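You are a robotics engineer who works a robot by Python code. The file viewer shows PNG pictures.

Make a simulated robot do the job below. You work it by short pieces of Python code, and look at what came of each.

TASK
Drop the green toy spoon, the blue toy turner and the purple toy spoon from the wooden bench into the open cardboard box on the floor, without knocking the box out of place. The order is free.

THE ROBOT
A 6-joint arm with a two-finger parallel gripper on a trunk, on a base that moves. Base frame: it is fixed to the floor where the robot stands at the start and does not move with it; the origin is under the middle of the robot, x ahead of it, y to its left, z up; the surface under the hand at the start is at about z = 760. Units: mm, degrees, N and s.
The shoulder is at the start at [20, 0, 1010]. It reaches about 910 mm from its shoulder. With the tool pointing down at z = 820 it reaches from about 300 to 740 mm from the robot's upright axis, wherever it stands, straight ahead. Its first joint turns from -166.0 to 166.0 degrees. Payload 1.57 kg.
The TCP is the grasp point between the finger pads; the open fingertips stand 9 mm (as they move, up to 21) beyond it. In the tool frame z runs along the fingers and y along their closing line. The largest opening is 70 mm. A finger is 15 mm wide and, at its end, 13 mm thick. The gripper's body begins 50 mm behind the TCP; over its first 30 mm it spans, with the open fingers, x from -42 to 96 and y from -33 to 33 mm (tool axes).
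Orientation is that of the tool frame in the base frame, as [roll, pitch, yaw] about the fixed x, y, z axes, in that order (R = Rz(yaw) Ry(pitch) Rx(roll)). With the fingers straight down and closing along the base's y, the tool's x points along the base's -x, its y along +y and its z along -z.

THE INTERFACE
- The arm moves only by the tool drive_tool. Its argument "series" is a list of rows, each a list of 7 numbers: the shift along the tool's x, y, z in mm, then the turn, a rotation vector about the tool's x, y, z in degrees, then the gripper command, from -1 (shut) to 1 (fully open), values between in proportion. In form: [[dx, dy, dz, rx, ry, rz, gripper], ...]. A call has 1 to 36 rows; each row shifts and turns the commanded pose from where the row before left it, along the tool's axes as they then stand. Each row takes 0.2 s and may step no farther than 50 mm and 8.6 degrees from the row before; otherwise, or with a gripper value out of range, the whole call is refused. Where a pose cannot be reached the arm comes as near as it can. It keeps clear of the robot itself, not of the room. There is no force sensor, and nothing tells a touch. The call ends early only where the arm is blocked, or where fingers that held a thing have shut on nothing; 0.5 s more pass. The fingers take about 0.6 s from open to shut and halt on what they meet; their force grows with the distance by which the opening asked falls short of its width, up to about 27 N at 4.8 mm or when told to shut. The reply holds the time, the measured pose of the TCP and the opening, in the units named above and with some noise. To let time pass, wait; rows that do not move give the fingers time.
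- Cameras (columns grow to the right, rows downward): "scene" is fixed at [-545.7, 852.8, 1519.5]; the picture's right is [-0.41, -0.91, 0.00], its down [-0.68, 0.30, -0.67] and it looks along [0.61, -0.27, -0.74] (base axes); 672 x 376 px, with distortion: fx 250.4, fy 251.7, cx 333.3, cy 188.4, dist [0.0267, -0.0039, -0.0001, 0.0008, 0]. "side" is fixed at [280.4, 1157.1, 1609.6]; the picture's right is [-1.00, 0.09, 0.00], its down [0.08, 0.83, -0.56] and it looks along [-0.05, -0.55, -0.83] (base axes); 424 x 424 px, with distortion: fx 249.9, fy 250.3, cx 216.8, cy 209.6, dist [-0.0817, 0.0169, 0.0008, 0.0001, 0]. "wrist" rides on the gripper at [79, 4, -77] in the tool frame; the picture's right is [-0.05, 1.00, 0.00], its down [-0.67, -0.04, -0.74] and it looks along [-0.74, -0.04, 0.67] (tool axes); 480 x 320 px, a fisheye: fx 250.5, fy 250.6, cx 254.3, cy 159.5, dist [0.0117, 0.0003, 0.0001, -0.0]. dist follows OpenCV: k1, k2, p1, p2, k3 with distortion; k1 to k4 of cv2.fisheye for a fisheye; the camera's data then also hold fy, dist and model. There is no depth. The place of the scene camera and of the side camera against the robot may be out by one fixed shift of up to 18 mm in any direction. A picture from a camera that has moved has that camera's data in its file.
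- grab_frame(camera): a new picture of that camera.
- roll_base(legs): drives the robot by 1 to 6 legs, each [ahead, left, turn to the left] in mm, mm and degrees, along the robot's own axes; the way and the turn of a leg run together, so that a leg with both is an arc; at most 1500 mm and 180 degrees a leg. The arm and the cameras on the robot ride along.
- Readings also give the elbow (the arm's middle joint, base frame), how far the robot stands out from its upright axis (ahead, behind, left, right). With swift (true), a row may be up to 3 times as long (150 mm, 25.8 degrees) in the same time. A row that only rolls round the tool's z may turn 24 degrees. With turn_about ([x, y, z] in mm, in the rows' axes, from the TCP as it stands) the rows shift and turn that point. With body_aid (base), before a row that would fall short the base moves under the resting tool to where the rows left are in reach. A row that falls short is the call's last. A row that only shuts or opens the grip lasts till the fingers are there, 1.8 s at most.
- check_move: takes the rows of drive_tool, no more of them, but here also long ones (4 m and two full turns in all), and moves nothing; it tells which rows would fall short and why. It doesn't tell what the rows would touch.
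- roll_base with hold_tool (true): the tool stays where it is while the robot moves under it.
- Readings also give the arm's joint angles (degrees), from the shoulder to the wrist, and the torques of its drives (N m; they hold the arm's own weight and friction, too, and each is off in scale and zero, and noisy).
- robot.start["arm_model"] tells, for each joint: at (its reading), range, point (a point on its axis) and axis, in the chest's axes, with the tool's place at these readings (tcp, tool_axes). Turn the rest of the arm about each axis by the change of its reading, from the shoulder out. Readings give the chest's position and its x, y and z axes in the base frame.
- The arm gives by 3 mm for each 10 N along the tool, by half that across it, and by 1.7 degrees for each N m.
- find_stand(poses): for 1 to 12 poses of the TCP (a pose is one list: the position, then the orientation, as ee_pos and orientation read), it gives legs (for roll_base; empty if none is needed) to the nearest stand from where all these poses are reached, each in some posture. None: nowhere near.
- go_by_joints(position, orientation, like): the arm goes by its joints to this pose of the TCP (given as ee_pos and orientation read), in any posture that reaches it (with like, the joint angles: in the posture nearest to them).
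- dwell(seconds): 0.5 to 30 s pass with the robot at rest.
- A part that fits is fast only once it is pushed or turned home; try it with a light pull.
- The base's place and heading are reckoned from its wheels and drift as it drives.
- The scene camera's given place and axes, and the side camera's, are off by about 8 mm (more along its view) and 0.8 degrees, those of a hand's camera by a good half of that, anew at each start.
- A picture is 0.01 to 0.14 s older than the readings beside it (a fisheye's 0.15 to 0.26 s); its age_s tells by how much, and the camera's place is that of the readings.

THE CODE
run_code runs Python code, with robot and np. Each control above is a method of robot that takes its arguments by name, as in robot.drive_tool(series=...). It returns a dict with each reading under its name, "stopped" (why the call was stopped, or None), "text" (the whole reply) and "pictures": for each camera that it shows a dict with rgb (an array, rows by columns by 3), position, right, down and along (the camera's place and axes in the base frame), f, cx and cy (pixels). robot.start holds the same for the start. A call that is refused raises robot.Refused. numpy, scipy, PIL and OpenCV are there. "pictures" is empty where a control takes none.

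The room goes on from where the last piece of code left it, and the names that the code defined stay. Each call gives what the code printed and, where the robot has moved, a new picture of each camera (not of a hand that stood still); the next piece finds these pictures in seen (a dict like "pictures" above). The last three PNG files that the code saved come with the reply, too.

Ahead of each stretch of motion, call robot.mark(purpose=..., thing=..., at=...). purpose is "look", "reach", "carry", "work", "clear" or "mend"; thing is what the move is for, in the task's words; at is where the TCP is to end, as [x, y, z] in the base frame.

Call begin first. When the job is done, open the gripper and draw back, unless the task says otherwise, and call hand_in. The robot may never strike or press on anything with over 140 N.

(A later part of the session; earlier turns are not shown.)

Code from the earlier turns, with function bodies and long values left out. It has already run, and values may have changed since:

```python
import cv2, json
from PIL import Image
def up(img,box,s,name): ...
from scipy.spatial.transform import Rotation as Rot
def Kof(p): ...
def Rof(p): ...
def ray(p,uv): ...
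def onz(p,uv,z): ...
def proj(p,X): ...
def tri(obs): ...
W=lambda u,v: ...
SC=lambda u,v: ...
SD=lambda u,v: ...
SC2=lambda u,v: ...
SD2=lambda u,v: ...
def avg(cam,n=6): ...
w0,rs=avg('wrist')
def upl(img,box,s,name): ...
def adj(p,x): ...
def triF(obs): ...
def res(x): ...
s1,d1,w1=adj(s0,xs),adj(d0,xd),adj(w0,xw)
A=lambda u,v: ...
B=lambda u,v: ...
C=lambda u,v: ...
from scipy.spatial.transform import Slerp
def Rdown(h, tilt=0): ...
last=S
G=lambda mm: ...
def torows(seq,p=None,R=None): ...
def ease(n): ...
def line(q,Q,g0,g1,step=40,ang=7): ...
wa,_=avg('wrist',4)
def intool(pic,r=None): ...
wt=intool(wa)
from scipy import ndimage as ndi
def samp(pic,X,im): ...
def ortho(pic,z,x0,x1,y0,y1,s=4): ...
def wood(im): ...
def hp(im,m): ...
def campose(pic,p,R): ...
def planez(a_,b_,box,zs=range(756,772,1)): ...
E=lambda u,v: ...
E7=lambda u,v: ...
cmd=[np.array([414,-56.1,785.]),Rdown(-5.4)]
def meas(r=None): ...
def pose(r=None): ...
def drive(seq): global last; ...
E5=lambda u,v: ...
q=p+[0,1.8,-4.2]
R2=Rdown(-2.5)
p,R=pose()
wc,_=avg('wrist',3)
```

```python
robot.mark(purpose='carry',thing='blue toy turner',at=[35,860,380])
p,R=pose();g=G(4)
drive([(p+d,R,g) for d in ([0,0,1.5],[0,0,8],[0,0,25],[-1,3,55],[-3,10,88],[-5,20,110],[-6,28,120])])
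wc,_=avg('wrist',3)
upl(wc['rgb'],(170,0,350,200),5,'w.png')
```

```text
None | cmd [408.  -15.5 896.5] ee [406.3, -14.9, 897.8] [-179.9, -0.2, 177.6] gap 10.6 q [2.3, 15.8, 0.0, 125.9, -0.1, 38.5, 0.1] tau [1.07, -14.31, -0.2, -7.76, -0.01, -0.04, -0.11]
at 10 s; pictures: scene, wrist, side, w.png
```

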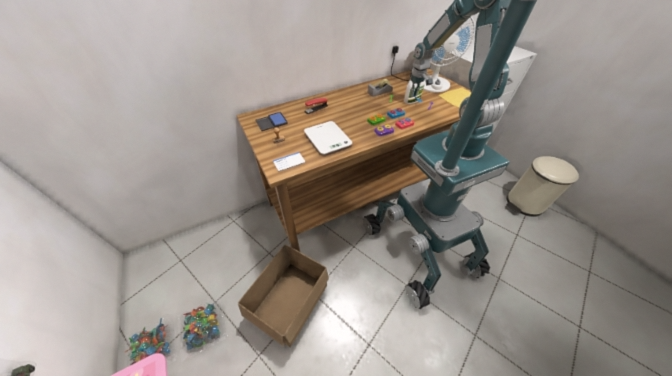

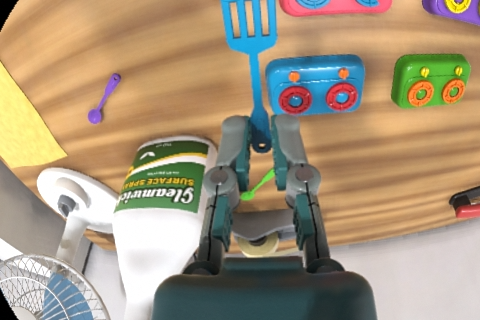

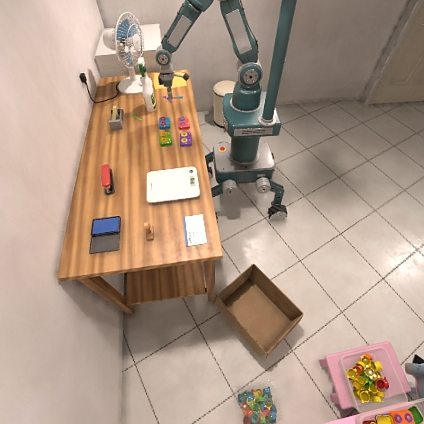

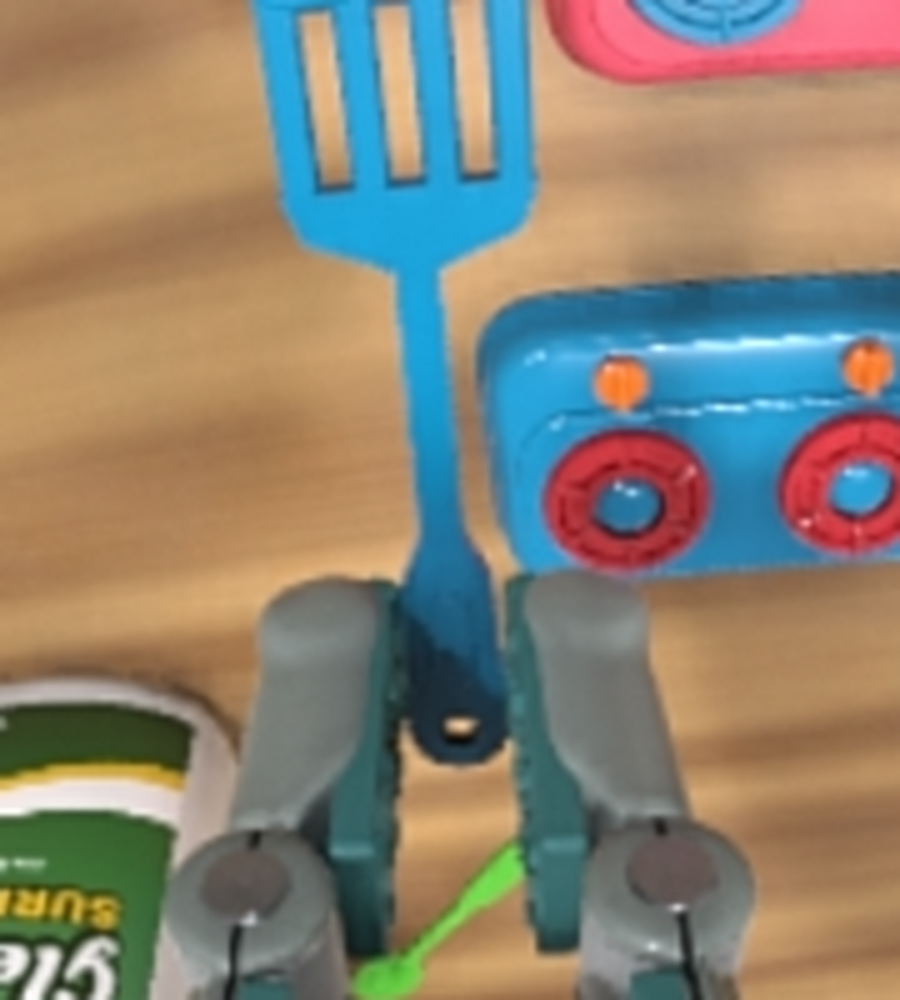

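```python
wl=wc
from scipy.interpolate import PchipInterpolator
def spline(way,step=44,ang=7.5):
    # way: rows of x,y,z,heading,tilt,grip; first row is the present pose
    way=np.array(way,float);d=np.r_[0,np.cumsum(np.maximum(np.linalg.norm(np.diff(way[:,:3],axis=0),axis=1),1))]
    f=PchipInterpolator(d,way);u=np.linspace(0,d[-1],600);Wd=f(u)
    c=np.r_[0,np.cumsum(np.maximum(np.linalg.norm(np.diff(Wd[:,:3],axis=0),axis=1)/step,np.linalg.norm(np.diff(Wd[:,3:5],axis=0),axis=1)/ang))]
    n=1
    while np.diff(np.r_[0,ease(n)]).max()*c[-1]>1:n+=1
    return [(w[:3],Rdown(w[3],w[4]),float(np.clip(w[5],-1,1))) for w in f(np.interp(ease(n)*c[-1],c,u))]
off=np.array([22,-270,0,0,0,0])
for z,t in [(340,25),(370,25),(400,20),(430,15)]:
    way=[[*cmd[0],-2.5,0,g]]+[np.array(w)+off for w in ([320,540,900,38,0,g],[130,740,860,72,0,g],[45,830,650,85,8,g],[35,865,z,86,t,g])]
    sq=spline(way);print(z,t,len(sq),robot.check_move(series=torows(sq))['text'])
for w,h in [([598,-21,776],-39),([428,-168,776],-52)]:
    print(robot.check_move(series=torows([(np.array(w)+off[:3]+[0,0,100],Rdown(h),g),(np.array(w)+off[:3],Rdown(h),g)]))['text'])
print('front wheel',onz(s1,SC2(592,222),63).round(),'rear wheel',onz(s1,SC2(772,510),63).round())
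print('hip',tri([(s1,SC2(778,300)),(d1,SD2(338,234))]),tri([(s1,SC2(684,175)),(d1,SD2(200,243))]))
print('knee',tri([(s1,SC2(872,420)),(d1,SD2(410,240))]))
print('leg foot',onz(d1,SD2(125,683),0).round(), 'shelf',tri([(s1,SC2(275,255)),(d1,SD2(103,655))]))
```

```text
340 25 28 every row is in reach
370 25 28 every row is in reach
400 20 27 every row is in reach
430 15 26 every row is in reach
every row is in reach
every row is in reach
front wheel [259. 246.  63.] rear wheel [-262.  252.   63.]
hip (array([-109.5,  214.9,  366.1]), [1.5, 1.5]) (array([109.6, 213.7, 364.1]), [0.2, 0.2])
knee (array([-262. ,  156.7,  264.4]), [4.7, 4.7])
leg foot [279. 784.   0.] shelf (array([309. , 786.5, 224.4]), [10.7, 10.7])
at 10 s; pictures: scene, wrist, side
```

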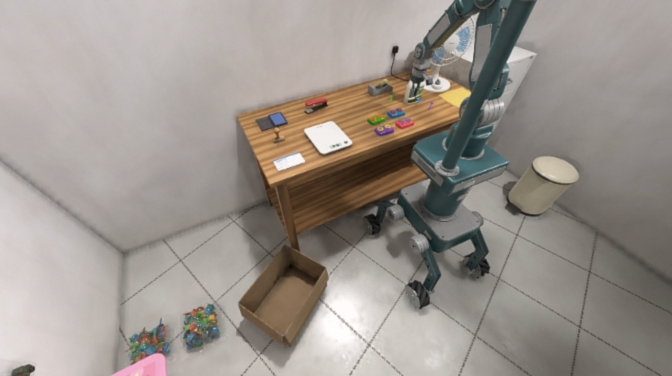

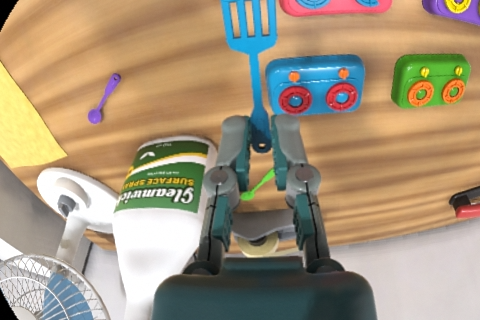

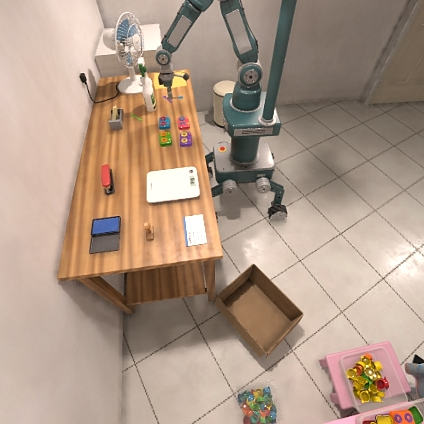

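```python
robot.mark(purpose='carry',thing='blue toy turner',at=[35,875,370])
ch0=np.array(last['chest position'])
last=robot.roll_base(legs=[[-22,270,0]]);print(last['text'])
```

```text
t: 12.3
ee_pos: [385.5, 250.8, 897.9]
orientation: [-180.0, -0.2, 177.9]
finger_gap: 10.6
joint angles: [2.3, 15.9, 0.0, 125.8, 0.0, 38.4, 0.0]
joint torques: [1.0, -14.18, -0.08, -7.36, -0.01, 0.0, -0.04]
elbow: [131.3, 259.9, 1348.4]
robot x, y, heading: [-20.0, 266.7, 0.3]
stands out: [457.0, 341.0, 325.0, 325.0]
chest position: [-22.0, 265.4, 1008.5]
chest axes: [[1.0, 0.0033, -0.001], [-0.0033, 1.0, -0.0008], [0.001, 0.0008, 1.0]]
at 12 s; pictures: scene, wrist, side
```

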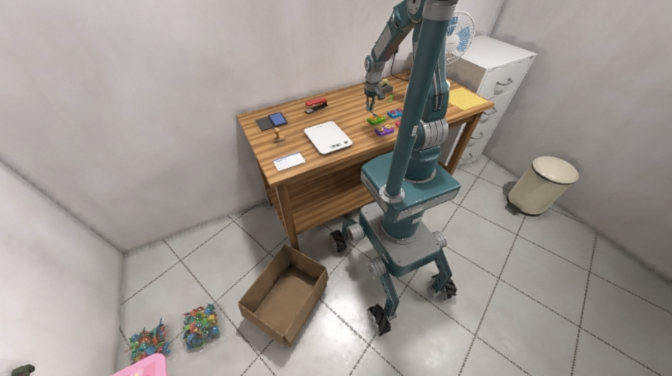

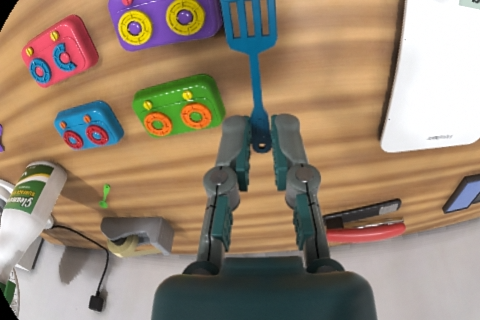

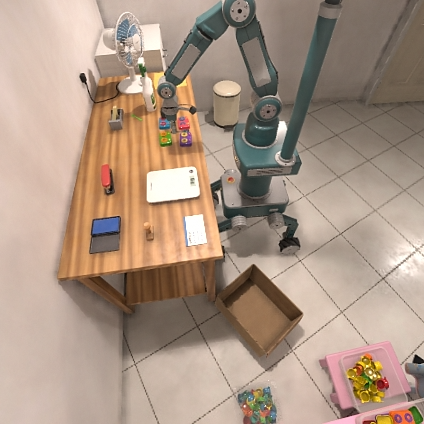

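```python
wm,_=avg('wrist',3)
cmd[0]=np.array([385.8,250.3,896.]);cmd[1]=Rdown(-2.3)
way=[[*cmd[0],-2.3,0,g],[305,535,895,40,0,g],[125,735,860,73,0,g],[42,830,650,85,8,g],[30,880,355,86,26,g]]
sq=spline(way);c=robot.check_move(series=torows(sq))['text'];print(len(sq),c)
print(np.array([s[0] for s in sq]).round())
if c=='every row is in reach':
    robot.mark(purpose='carry',thing='blue toy turner',at=[30,880,355])
    drive(sq)
```

```text
28 every row is in reach
[[384. 267. 896.]
 [380. 301. 896.]
 [373. 344. 896.]
 [362. 385. 896.]
 [349. 426. 896.]
 [335. 466. 895.]
 [318. 506. 895.]
 [300. 545. 895.]
 [277. 580. 893.]
 [249. 613. 890.]
 [219. 644. 885.]
 [189. 673. 880.]
 [158. 702. 872.]
 [128. 731. 862.]
 [104. 758. 840.]
 [ 85. 777. 806.]
 [ 70. 793. 770.]
 [ 57. 807. 731.]
 [ 48. 819. 691.]
 [ 42. 830. 650.]
 [ 39. 840. 609.]
 [ 36. 850. 567.]
 [ 34. 859. 525.]
 [ 32. 866. 483.]
 [ 31. 873. 440.]
 [ 30. 877. 398.]
 [ 30. 879. 369.]
 [ 30. 880. 355.]]
None | cmd [ 30. 880. 355.] ee [25.1, 878.5, 358.4] [179.8, 25.8, -94.0] gap 10.6 q [-87.4, 115.8, 0.0, 32.3, -5.0, 5.8, 6.4] tau [0.76, -25.17, -0.45, -7.74, -0.08, -0.7, -0.07]
at 18 s; pictures: scene, wrist, side
```

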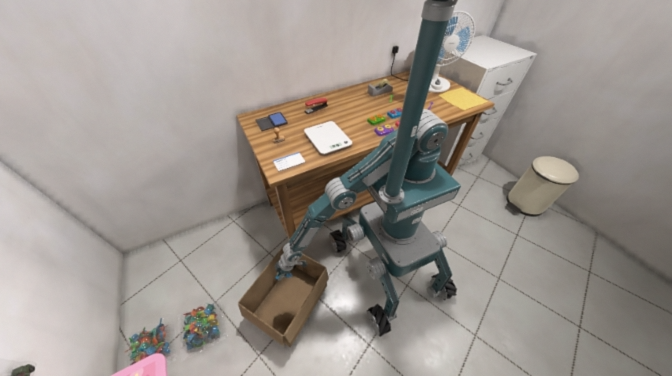

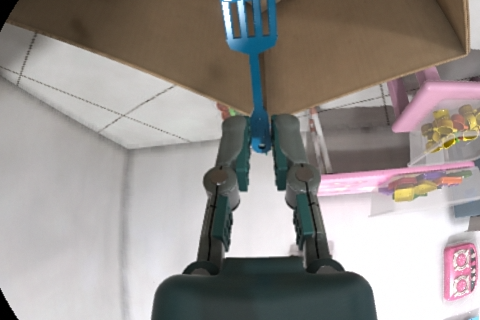

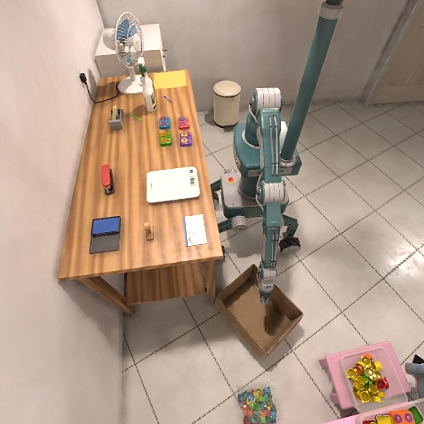

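```python
print(tri([(s1,(281,274)),(d1,(264,300))]), onz(seen['wrist'],(468,52),232))
robot.mark(purpose='clear',thing='blue toy turner',at=[30,880,355])
p,R=pose();drive([(p,R,G(30))])
def boxpics():
    a,_=avg('scene',4);b,_=avg('side',4)
    A_=Image.fromarray(a['rgb'][240:350,228:338]).resize((770,770),Image.LANCZOS);B_=Image.fromarray(b['rgb'][255:365,205:315]).resize((770,770),Image.LANCZOS)
    Image.fromarray(np.hstack([A_,B_])).save('box.png')
boxpics()
```

```text
(array([ 22.3, 887.2, 359.1]), [4.6, 4.6]) [-208.09705133  951.11691717  232.        ]
None | cmd [ 30. 880. 355.] ee [24.4, 879.6, 359.8] [179.8, 25.8, -93.9] gap 29.3 q [-87.4, 115.8, 0.0, 32.3, -4.5, 6.0, 5.9] tau [1.13, -24.7, -0.15, -6.99, -0.03, -0.73, -0.03]
at 20 s; pictures: scene, wrist, side, box.png
```

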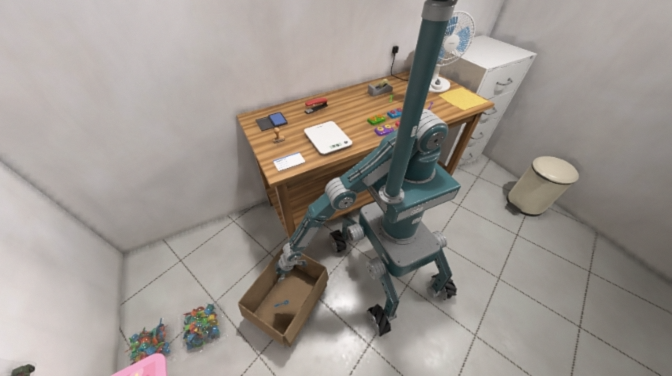

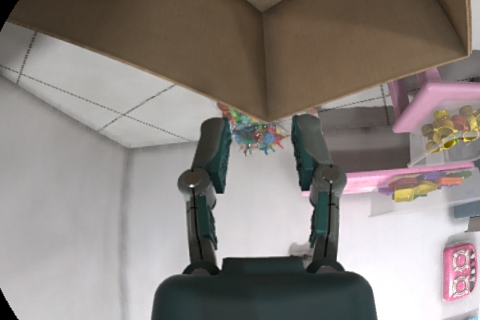

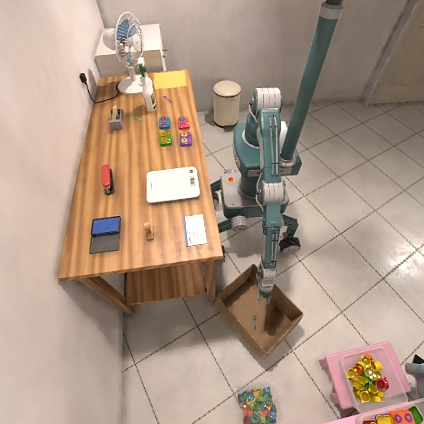

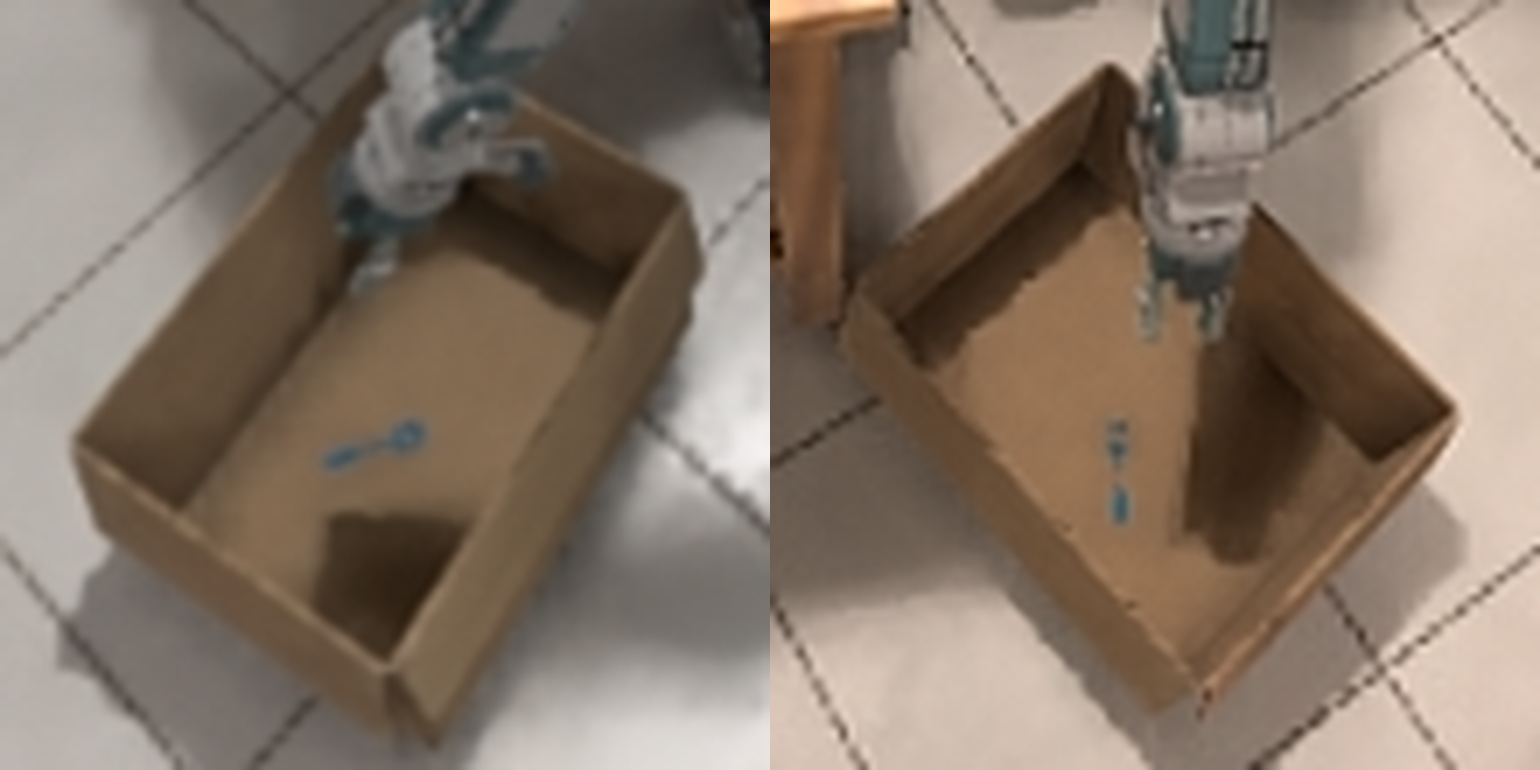

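```python
print(wm['position'],wl['position'])
Image.fromarray(np.hstack([ortho(wl,765,380,720,-260,120,2),ortho(wm,765,380,720,-260,120,2)])).save('o.png')
def blob(pic,z,box,hue,s=4):
    im=ortho(pic,z,*box,s);h=cv2.cvtColor(im,cv2.COLOR_RGB2HSV);m=(h[...,0]>hue[0])&(h[...,0]<hue[1])&(h[...,1]>80)&(h[...,2]>50)
    l,n=ndi.label(m);k=np.argmax(np.bincount(l.ravel())[1:])+1;i,j=np.nonzero(l==k);X=np.c_[box[1]-i/s,box[3]-j/s]
    c=X.mean(0);v=np.linalg.svd(X-c,full_matrices=False)[2][0];v*=np.sign(v[0]);t=(X-c)@v
    return dict(c=c.round(1),ang=round(np.degrees(np.arctan2(v[1],v[0])),1),end=(c+v*t.min()).round(1),tip=(c+v*t.max()).round(1),grasp=(c+v*(t.min()+17)).round(1))
GB=(570,660,-75,20);PB=(395,495,-245,-130)
for n,pc in [('w0',w0),('wa',wa),('wl',wl),('wm',wm)]:
    print(n,'G',blob(pc,766,GB,(35,70)));print(n,'P',blob(pc,766,PB,(120,160)))
```

```text
[304.5 255.2 974.1] [327.8  -8.1 975.3]
w0 G {'c': array([612.4, -34.5]), 'ang': np.float64(-37.7), 'end': array([575.1,  -5.7]), 'tip': array([643.8, -58.9]), 'grasp': array([588.6, -16.1])}
w0 P {'c': array([ 447.3, -192.4]), 'ang': np.float64(-51.6), 'end': array([ 418.5, -156. ]), 'tip': array([ 470.5, -221.6]), 'grasp': array([ 429.1, -169.4])}
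wa G {'c': array([612.3, -35.2]), 'ang': np.float64(-35.5), 'end': array([572. ,  -6.5]), 'tip': array([647.2, -60.1]), 'grasp': array([585.9, -16.4])}
wa P {'c': array([ 446.8, -193.4]), 'ang': np.float64(-51.7), 'end': array([ 416.8, -155.5]), 'tip': array([ 470.8, -223.7]), 'grasp': array([ 427.3, -168.8])}
wl G {'c': array([618.9, -35.2]), 'ang': np.float64(-37.7), 'end': array([578.6,  -4.1]), 'tip': array([648.8, -58.3]), 'grasp': array([592. , -14.5])}
wl P {'c': array([ 447.9, -192.7]), 'ang': np.float64(-51.8), 'end': array([ 418.1, -154.8]), 'tip': array([ 471.7, -223. ]), 'grasp': array([ 428.6, -168.2])}
wm G {'c': array([611.2, -39.5]), 'ang': np.float64(-39.7), 'end': array([571.7,  -6.7]), 'tip': array([644. , -66.8]), 'grasp': array([584.8, -17.5])}
wm P {'c': array([ 463.3, -212.9]), 'ang': np.float64(-58.1), 'end': array([ 456.3, -201.7]), 'tip': array([ 471.7, -226.4]), 'grasp': array([ 465.3, -216.1])}
at 20 s; pictures: o.png
```

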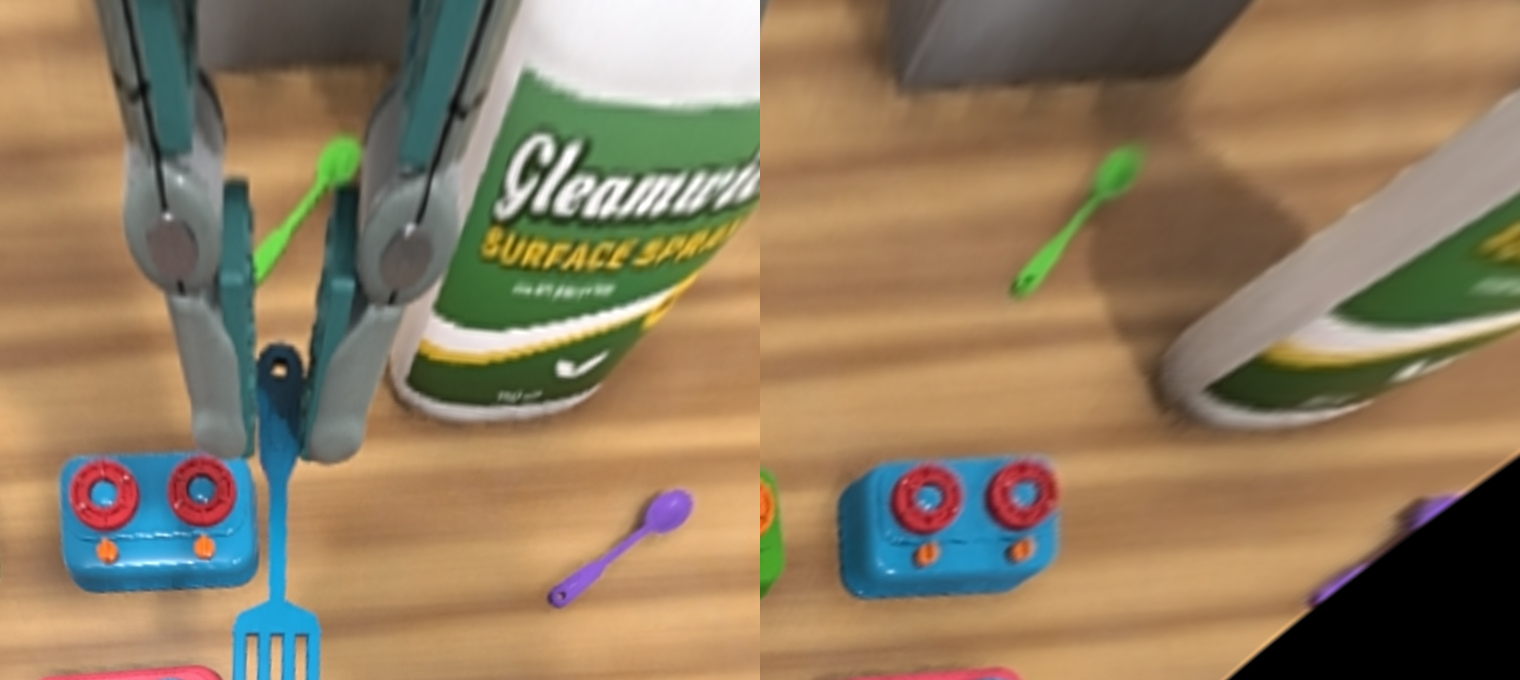

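```python
go=G(30)
way=[[*cmd[0],86,26,go],[42,830,650,85,8,go],[122,725,860,73,0,go],[280,520,900,40,0,go],[375,250,900,-2,0,go],[405,-30,885,-37,0,go],[424,-171,825,-51.7,0,go]]
sq=spline(way,step=48,ang=8.2);c=robot.check_move(series=torows(sq))['text'];print(len(sq),c)
if c=='every row is in reach':
    robot.mark(purpose='reach',thing='purple toy spoon',at=[425,-171,777])
    drive(sq)
wc,_=avg('wrist',4)
upl(wc['rgb'],(170,0,350,200),5,'w.png')
```

```text
34 every row is in reach
None | cmd [ 424. -171.  825.] ee [421.4, -170.8, 826.1] [-179.9, -0.2, 128.3] gap 29.3 q [45.9, 50.2, 0.0, 78.4, -0.3, 51.5, 6.2] tau [0.44, -25.18, -0.33, -8.84, -0.07, -0.07, 0.02]
at 28 s; pictures: scene, wrist, side, w.png
```

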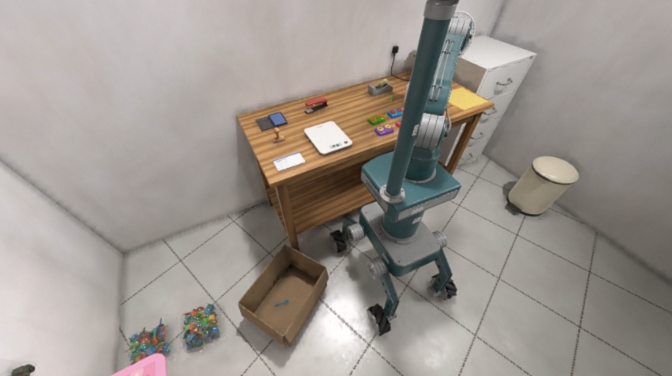

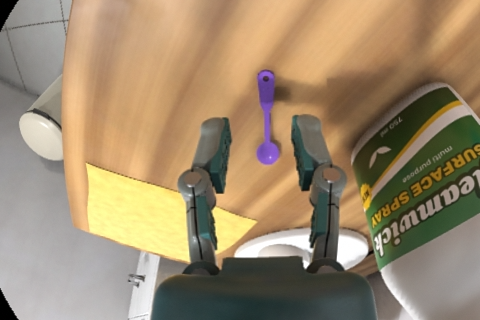

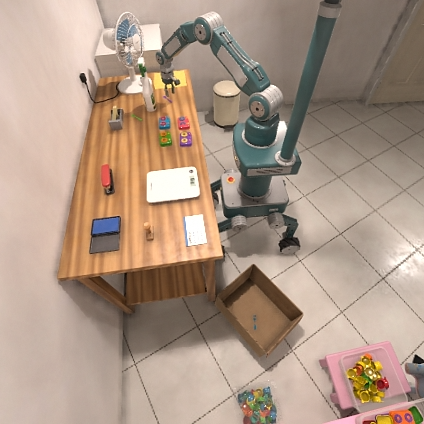

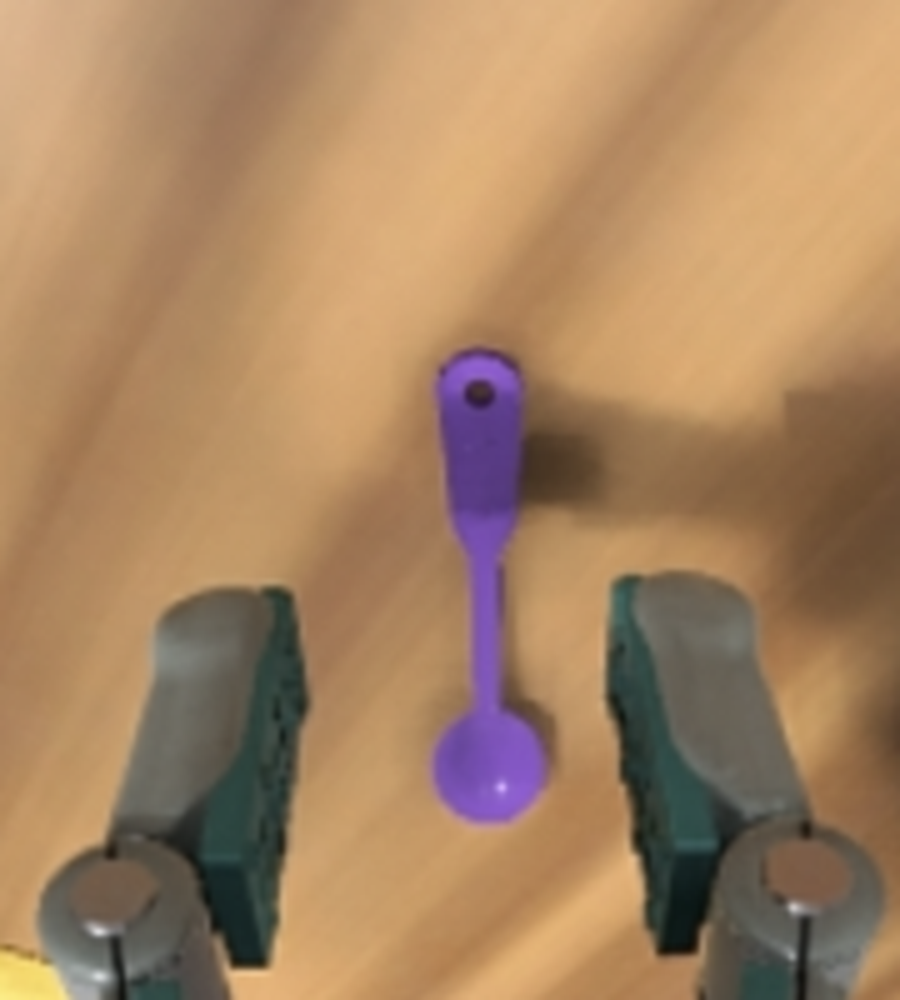

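```python
cp=campose(wc,*pose());b=blob(cp,767,PB,(120,160));print(b,wc['position'],cp['position'])
Rg=Rdown(b['ang']);tgt=np.r_[b['grasp'],777.]-Rg.apply([-2,2.7,0]);print(tgt)
assert np.linalg.norm(tgt[:2]-cmd[0][:2])<15
robot.mark(purpose='reach',thing='purple toy spoon',at=tgt.round(1).tolist())
p,R=pose();sl=Slerp([0,1],Rot.concatenate([R,Rg]))
def descend(tgt,Rg,g1):
    p,R=pose();sl=Slerp([0,1],Rot.concatenate([R,Rg]))
    return [(np.r_[p[:2]+(tgt-p)[:2]*a,p[2]+(tgt-p)[2]*b],sl(a),g1) for a,b in [(.35,.14),(.75,.42),(1,.7),(1,.87),(1,.96),(1,1)]]
drive(descend(tgt,Rg,G(25)));hd=b['ang']
wc,_=avg('wrist',3)
upl(wc['rgb'],(170,0,350,200),6,'w.png')
```

```text
{'c': array([ 453.6, -197.5]), 'ang': np.float64(-51.8), 'end': array([ 424.2, -160.2]), 'tip': array([ 476.8, -227.1]), 'grasp': array([ 434.7, -173.5])} [ 375.3 -107.   901.2] [ 378.17656197 -106.5235506   902.        ]
[ 431.3413696  -173.59798888  777.        ]
None | cmd [ 431.3 -173.6  777. ] ee [430.5, -174.5, 780.0] [-179.9, -0.2, 128.3] gap 24.4 q [45.4, 55.9, 0.0, 75.4, -0.2, 48.9, 6.6] tau [-0.12, -24.05, -0.76, -6.88, 0.07, -0.17, -0.05]
at 29 s; pictures: scene, wrist, side, w.png
```

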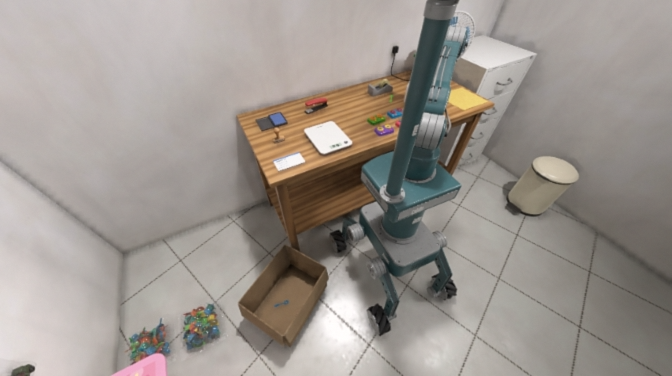

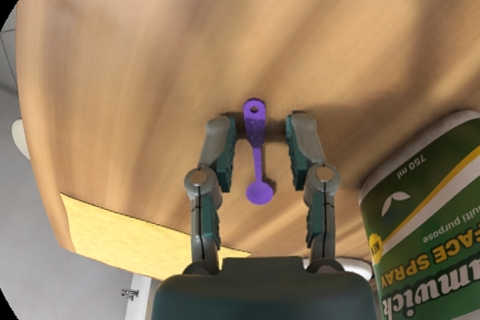

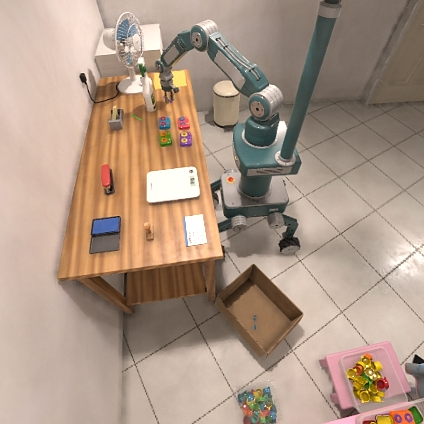

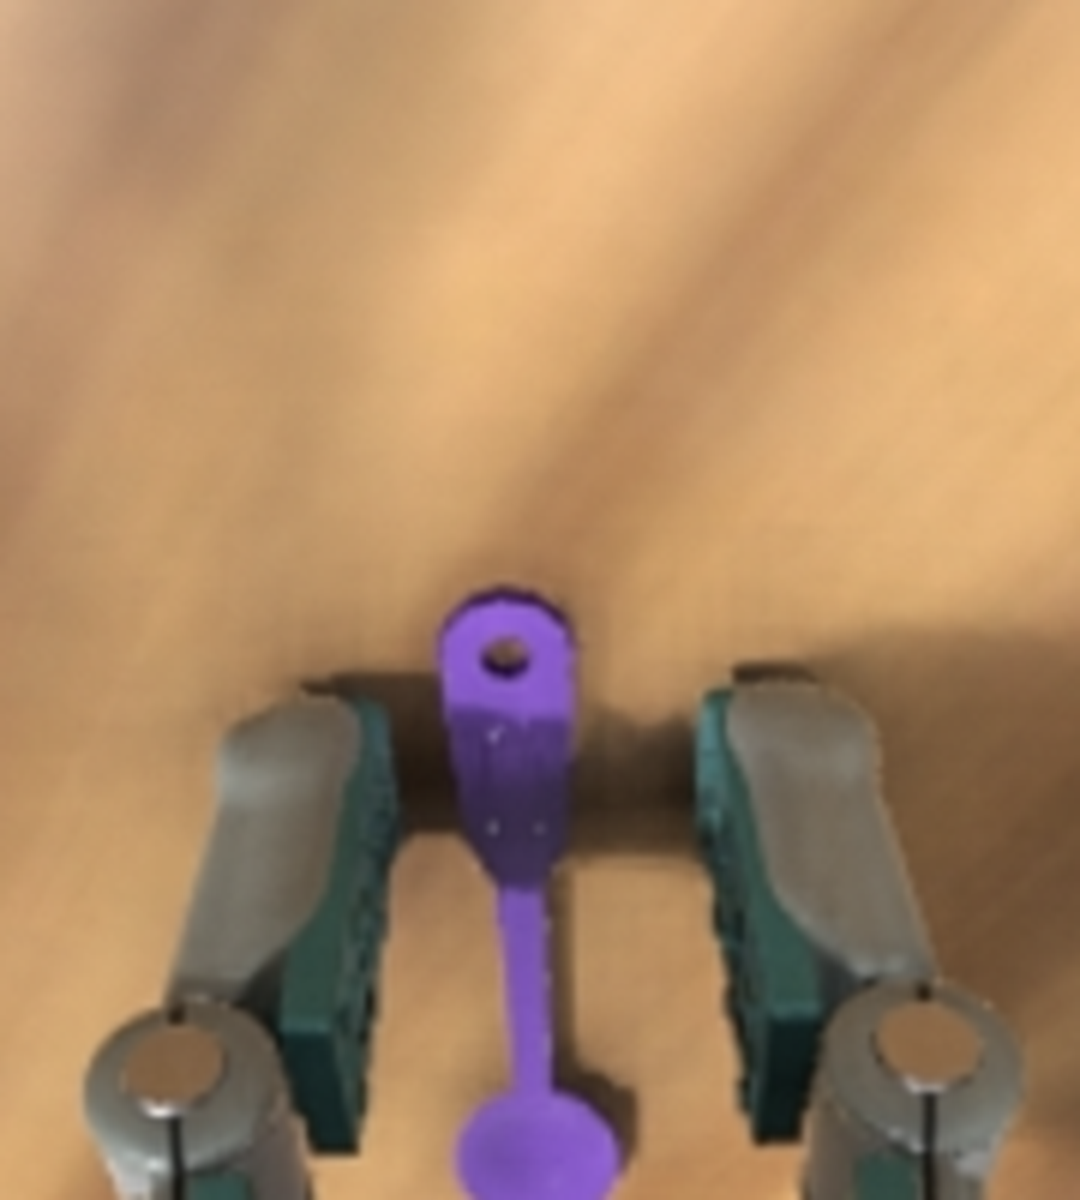

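```python
p,R=pose();q=p+R.apply([0,-1,1.0])
drive([(q,R,G(25)),(q,R,g)])
if 7<last['finger_gap']<13:
    robot.mark(purpose='carry',thing='purple toy spoon',at=[45,870,355])
    drive([(q+d,R,g) for d in ([0,0,2],[0,0,10],[-1,3,30],[-4,14,58],[-8,30,80])])
wc,_=avg('wrist',3)
upl(wc['rgb'],(170,40,350,240),4,'w.png')
```

```text
None | cmd [ 430.6 -174.2  776. ] ee [430.4, -174.6, 780.2] [180.0, -0.1, 128.3] gap 11.1 q [45.5, 55.9, 0.0, 75.4, -0.1, 48.7, 6.4] tau [0.79, -21.01, -0.33, -6.52, -0.23, 0.01, 0.0]
None | cmd [ 422.6 -144.2  856. ] ee [421.9, -146.6, 857.0] [-179.9, -0.3, 128.3] gap 11.1 q [44.1, 45.2, 0.0, 82.3, -0.2, 52.7, 7.8] tau [0.94, -24.1, -0.43, -9.01, 0.06, 0.01, -0.06]
at 32 s; pictures: scene, wrist, side, w.png
```

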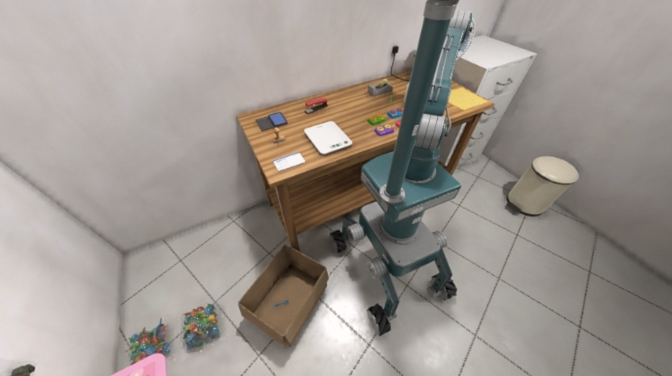

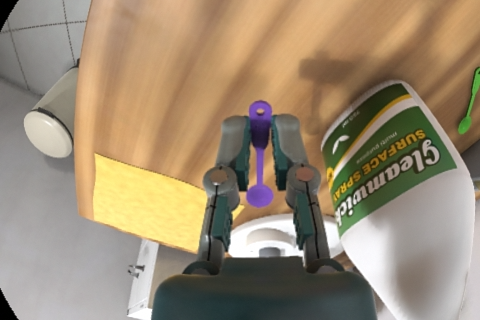

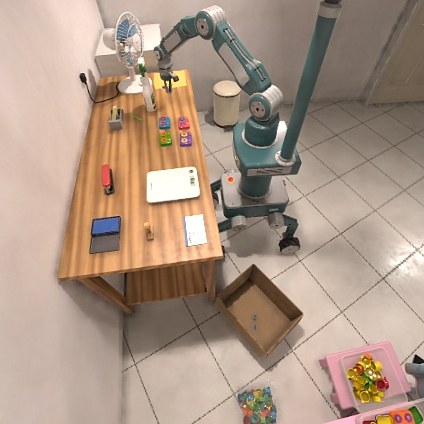

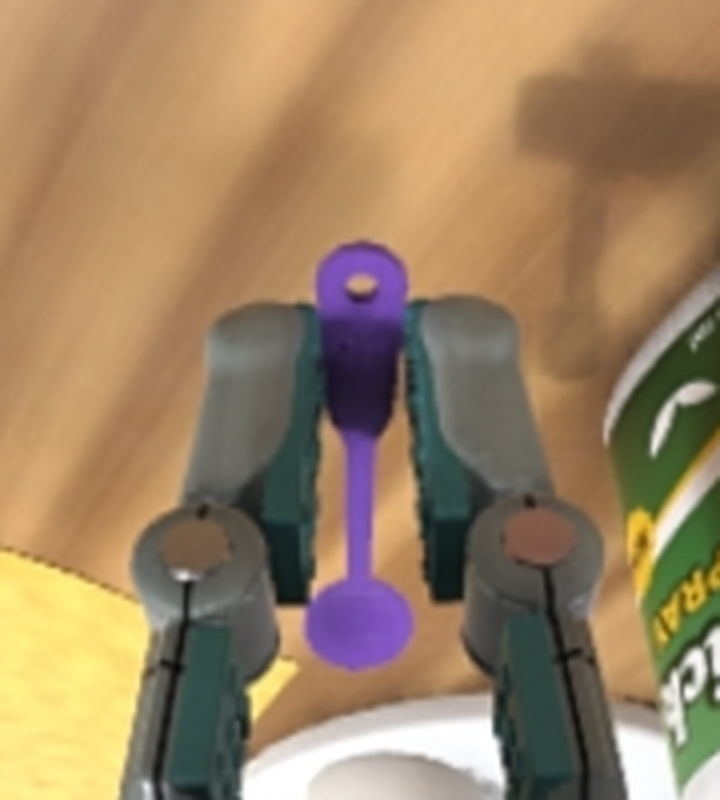

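```python
wp=wc;print(blob(campose(wp,*pose()),767,GB,(35,70)))
way=[[*cmd[0],hd,0,g],[405,-30,890,-39,0,g],[375,250,900,-2,0,g],[280,520,900,40,0,g],[122,725,860,73,0,g],[50,815,650,84,8,g],[42,850,350,85,24,g]]
sq=spline(way,step=46,ang=8);c=robot.check_move(series=torows(sq))['text'];print(len(sq),c)
if c=='every row is in reach':
    robot.mark(purpose='carry',thing='purple toy spoon',at=[42,850,350])
    drive(sq)
```

```text
{'c': array([618. , -39.3]), 'ang': np.float64(-35.5), 'end': array([577.4, -10.4]), 'tip': array([648.9, -61.3]), 'grasp': array([591.3, -20.3])}
35 every row is in reach
None | cmd [ 42. 850. 350.] ee [38.2, 848.0, 354.4] [179.7, 23.8, -94.8] gap 11.1 q [-85.8, 111.9, 0.0, 43.2, -8.4, 1.0, 9.2] tau [1.03, -24.71, -0.5, -6.22, 0.0, -0.56, -0.12]
at 40 s; pictures: scene, wrist, side
```

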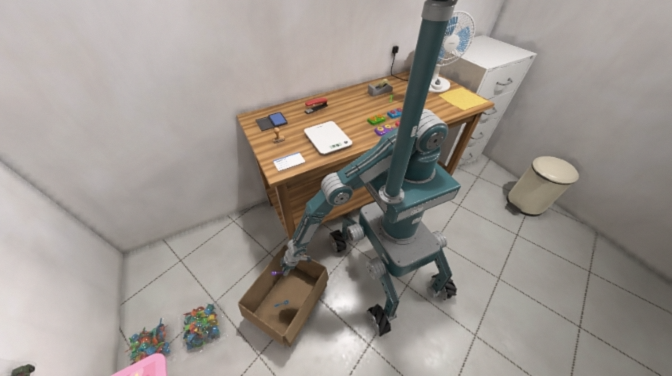

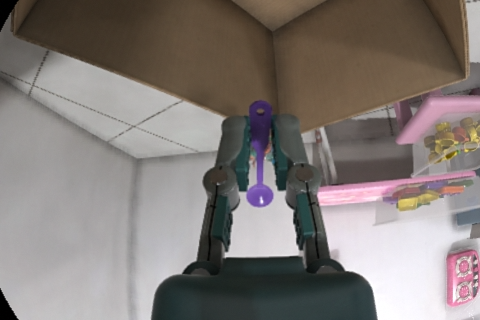

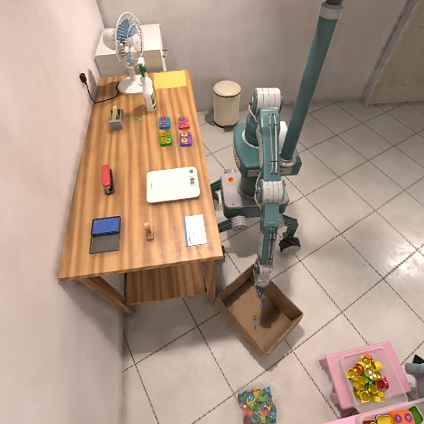

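```python
robot.mark(purpose='clear',thing='purple toy spoon',at=[42,850,350])
p,R=pose();drive([(p,R,G(25))])
boxpics()
s2,_=avg('scene');d2,_=avg('side')
Image.fromarray(np.hstack([np.array(Image.fromarray(s2['rgb'][40:115,370:440]).resize((700,750),Image.LANCZOS)),np.array(Image.fromarray(d2['rgb'][50:125,105:175]).resize((700,750),Image.LANCZOS))])).save('b.png')
```

```text
None | cmd [ 42. 850. 350.] ee [39.3, 848.2, 353.6] [179.8, 23.8, -94.8] gap 24.9 q [-85.8, 112.0, 0.0, 42.8, -8.0, 1.3, 8.7] tau [0.14, -23.91, -0.42, -6.31, -0.16, -0.59, -0.01]
at 41 s; pictures: scene, wrist, side, box.png, b.png
```

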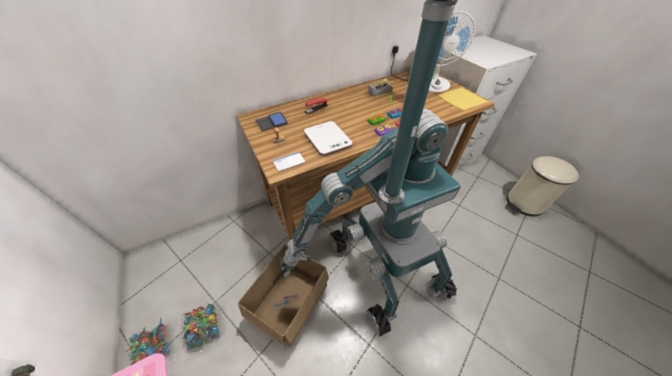

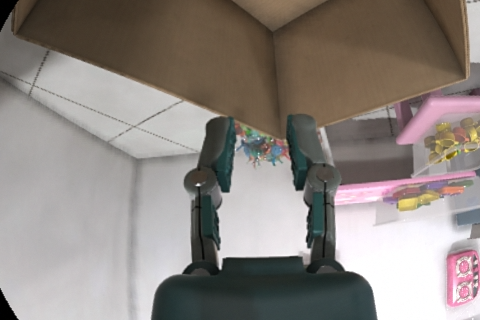

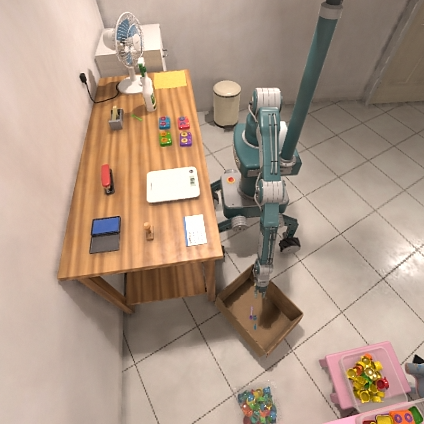

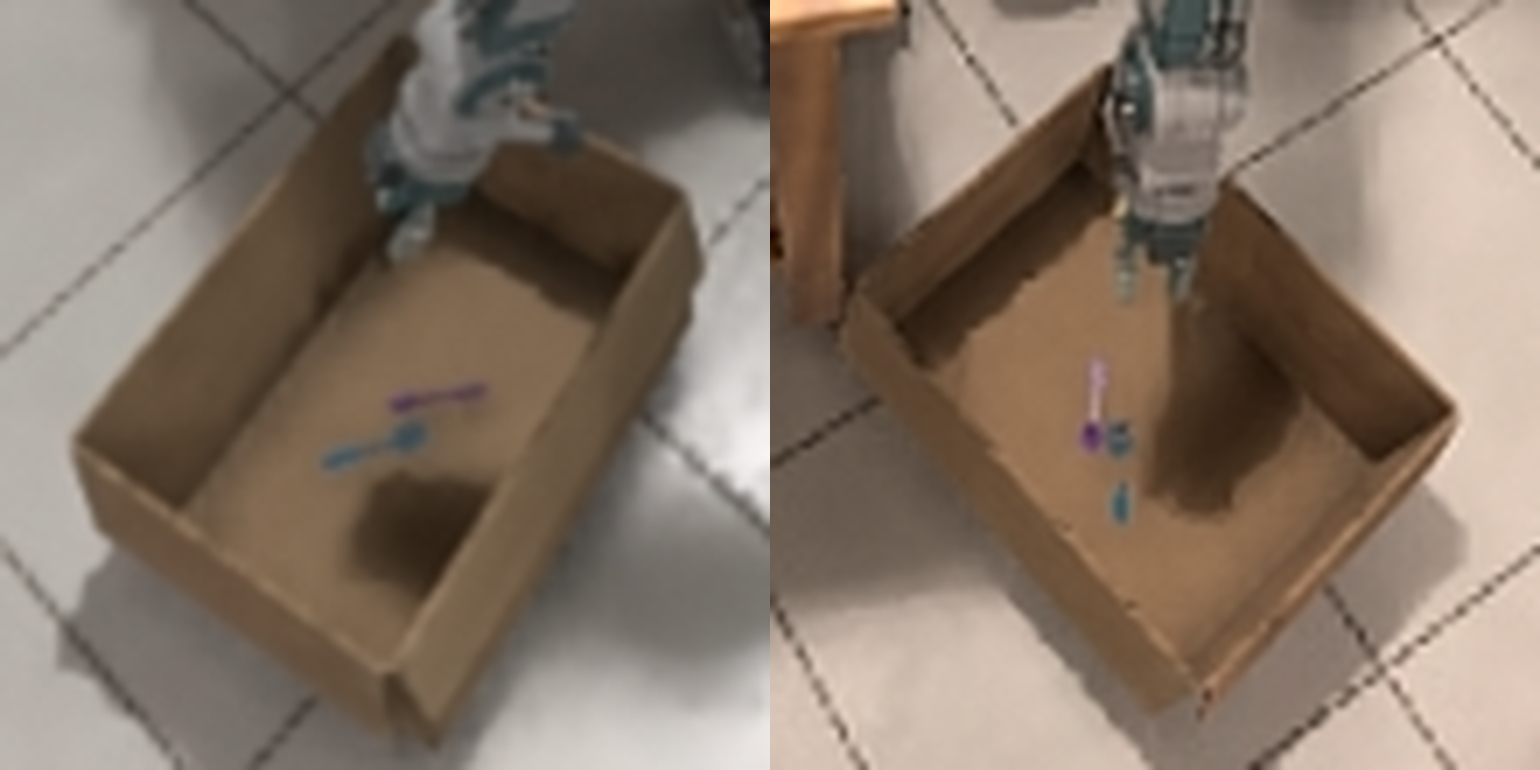

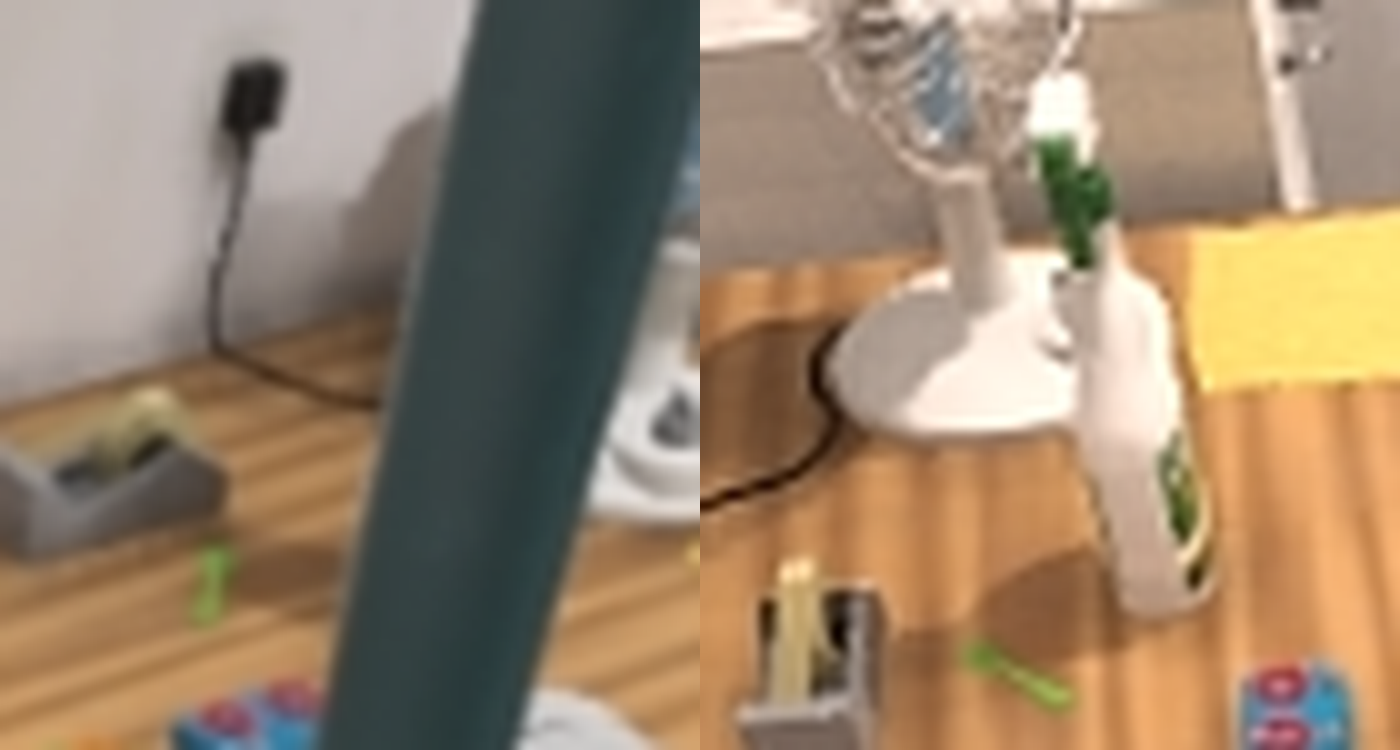

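```python
go=G(25)
way=[[*cmd[0],85,24,go],[50,815,650,84,8,go],[125,735,860,73,0,go],[330,550,900,40,0,go],[495,270,895,-4,0,go],[568,80,870,-28,0,go],[588,-12,825,-37,0,go]]
sq=spline(way,step=46,ang=8);c=robot.check_move(series=torows(sq))['text'];print(len(sq),c)
if c=='every row is in reach':
    robot.mark(purpose='reach',thing='green toy spoon',at=[587,-20,777])
    drive(sq)
wc,_=avg('wrist',4)
upl(wc['rgb'],(170,0,350,200),5,'w.png')
s3,_=avg('scene');d3,_=avg('side')
Image.fromarray(np.hstack([np.array(Image.fromarray(s3['rgb'][35:110,365:435]).resize((700,750),Image.LANCZOS)),np.array(Image.fromarray(d3['rgb'][50:125,105:175]).resize((700,750),Image.LANCZOS))])).save('b.png')
cp=campose(wc,*pose());b=blob(cp,767,GB,(35,70));print(b)
```

```text
34 every row is in reach
None | cmd [588. -12. 825.] ee [588.3, -10.1, 826.2] [180.0, 0.0, 143.1] gap 24.9 q [25.1, 57.2, 0.0, 64.2, 0.0, 58.5, 11.9] tau [0.49, -26.99, -0.1, -9.44, -0.03, -0.1, -0.03]
{'c': array([612.9, -39. ]), 'ang': np.float64(-39.9), 'end': array([576.3,  -8.5]), 'tip': array([642. , -63.3]), 'grasp': array([589.3, -19.4])}
at 49 s; pictures: scene, wrist, side, w.png, b.png
```

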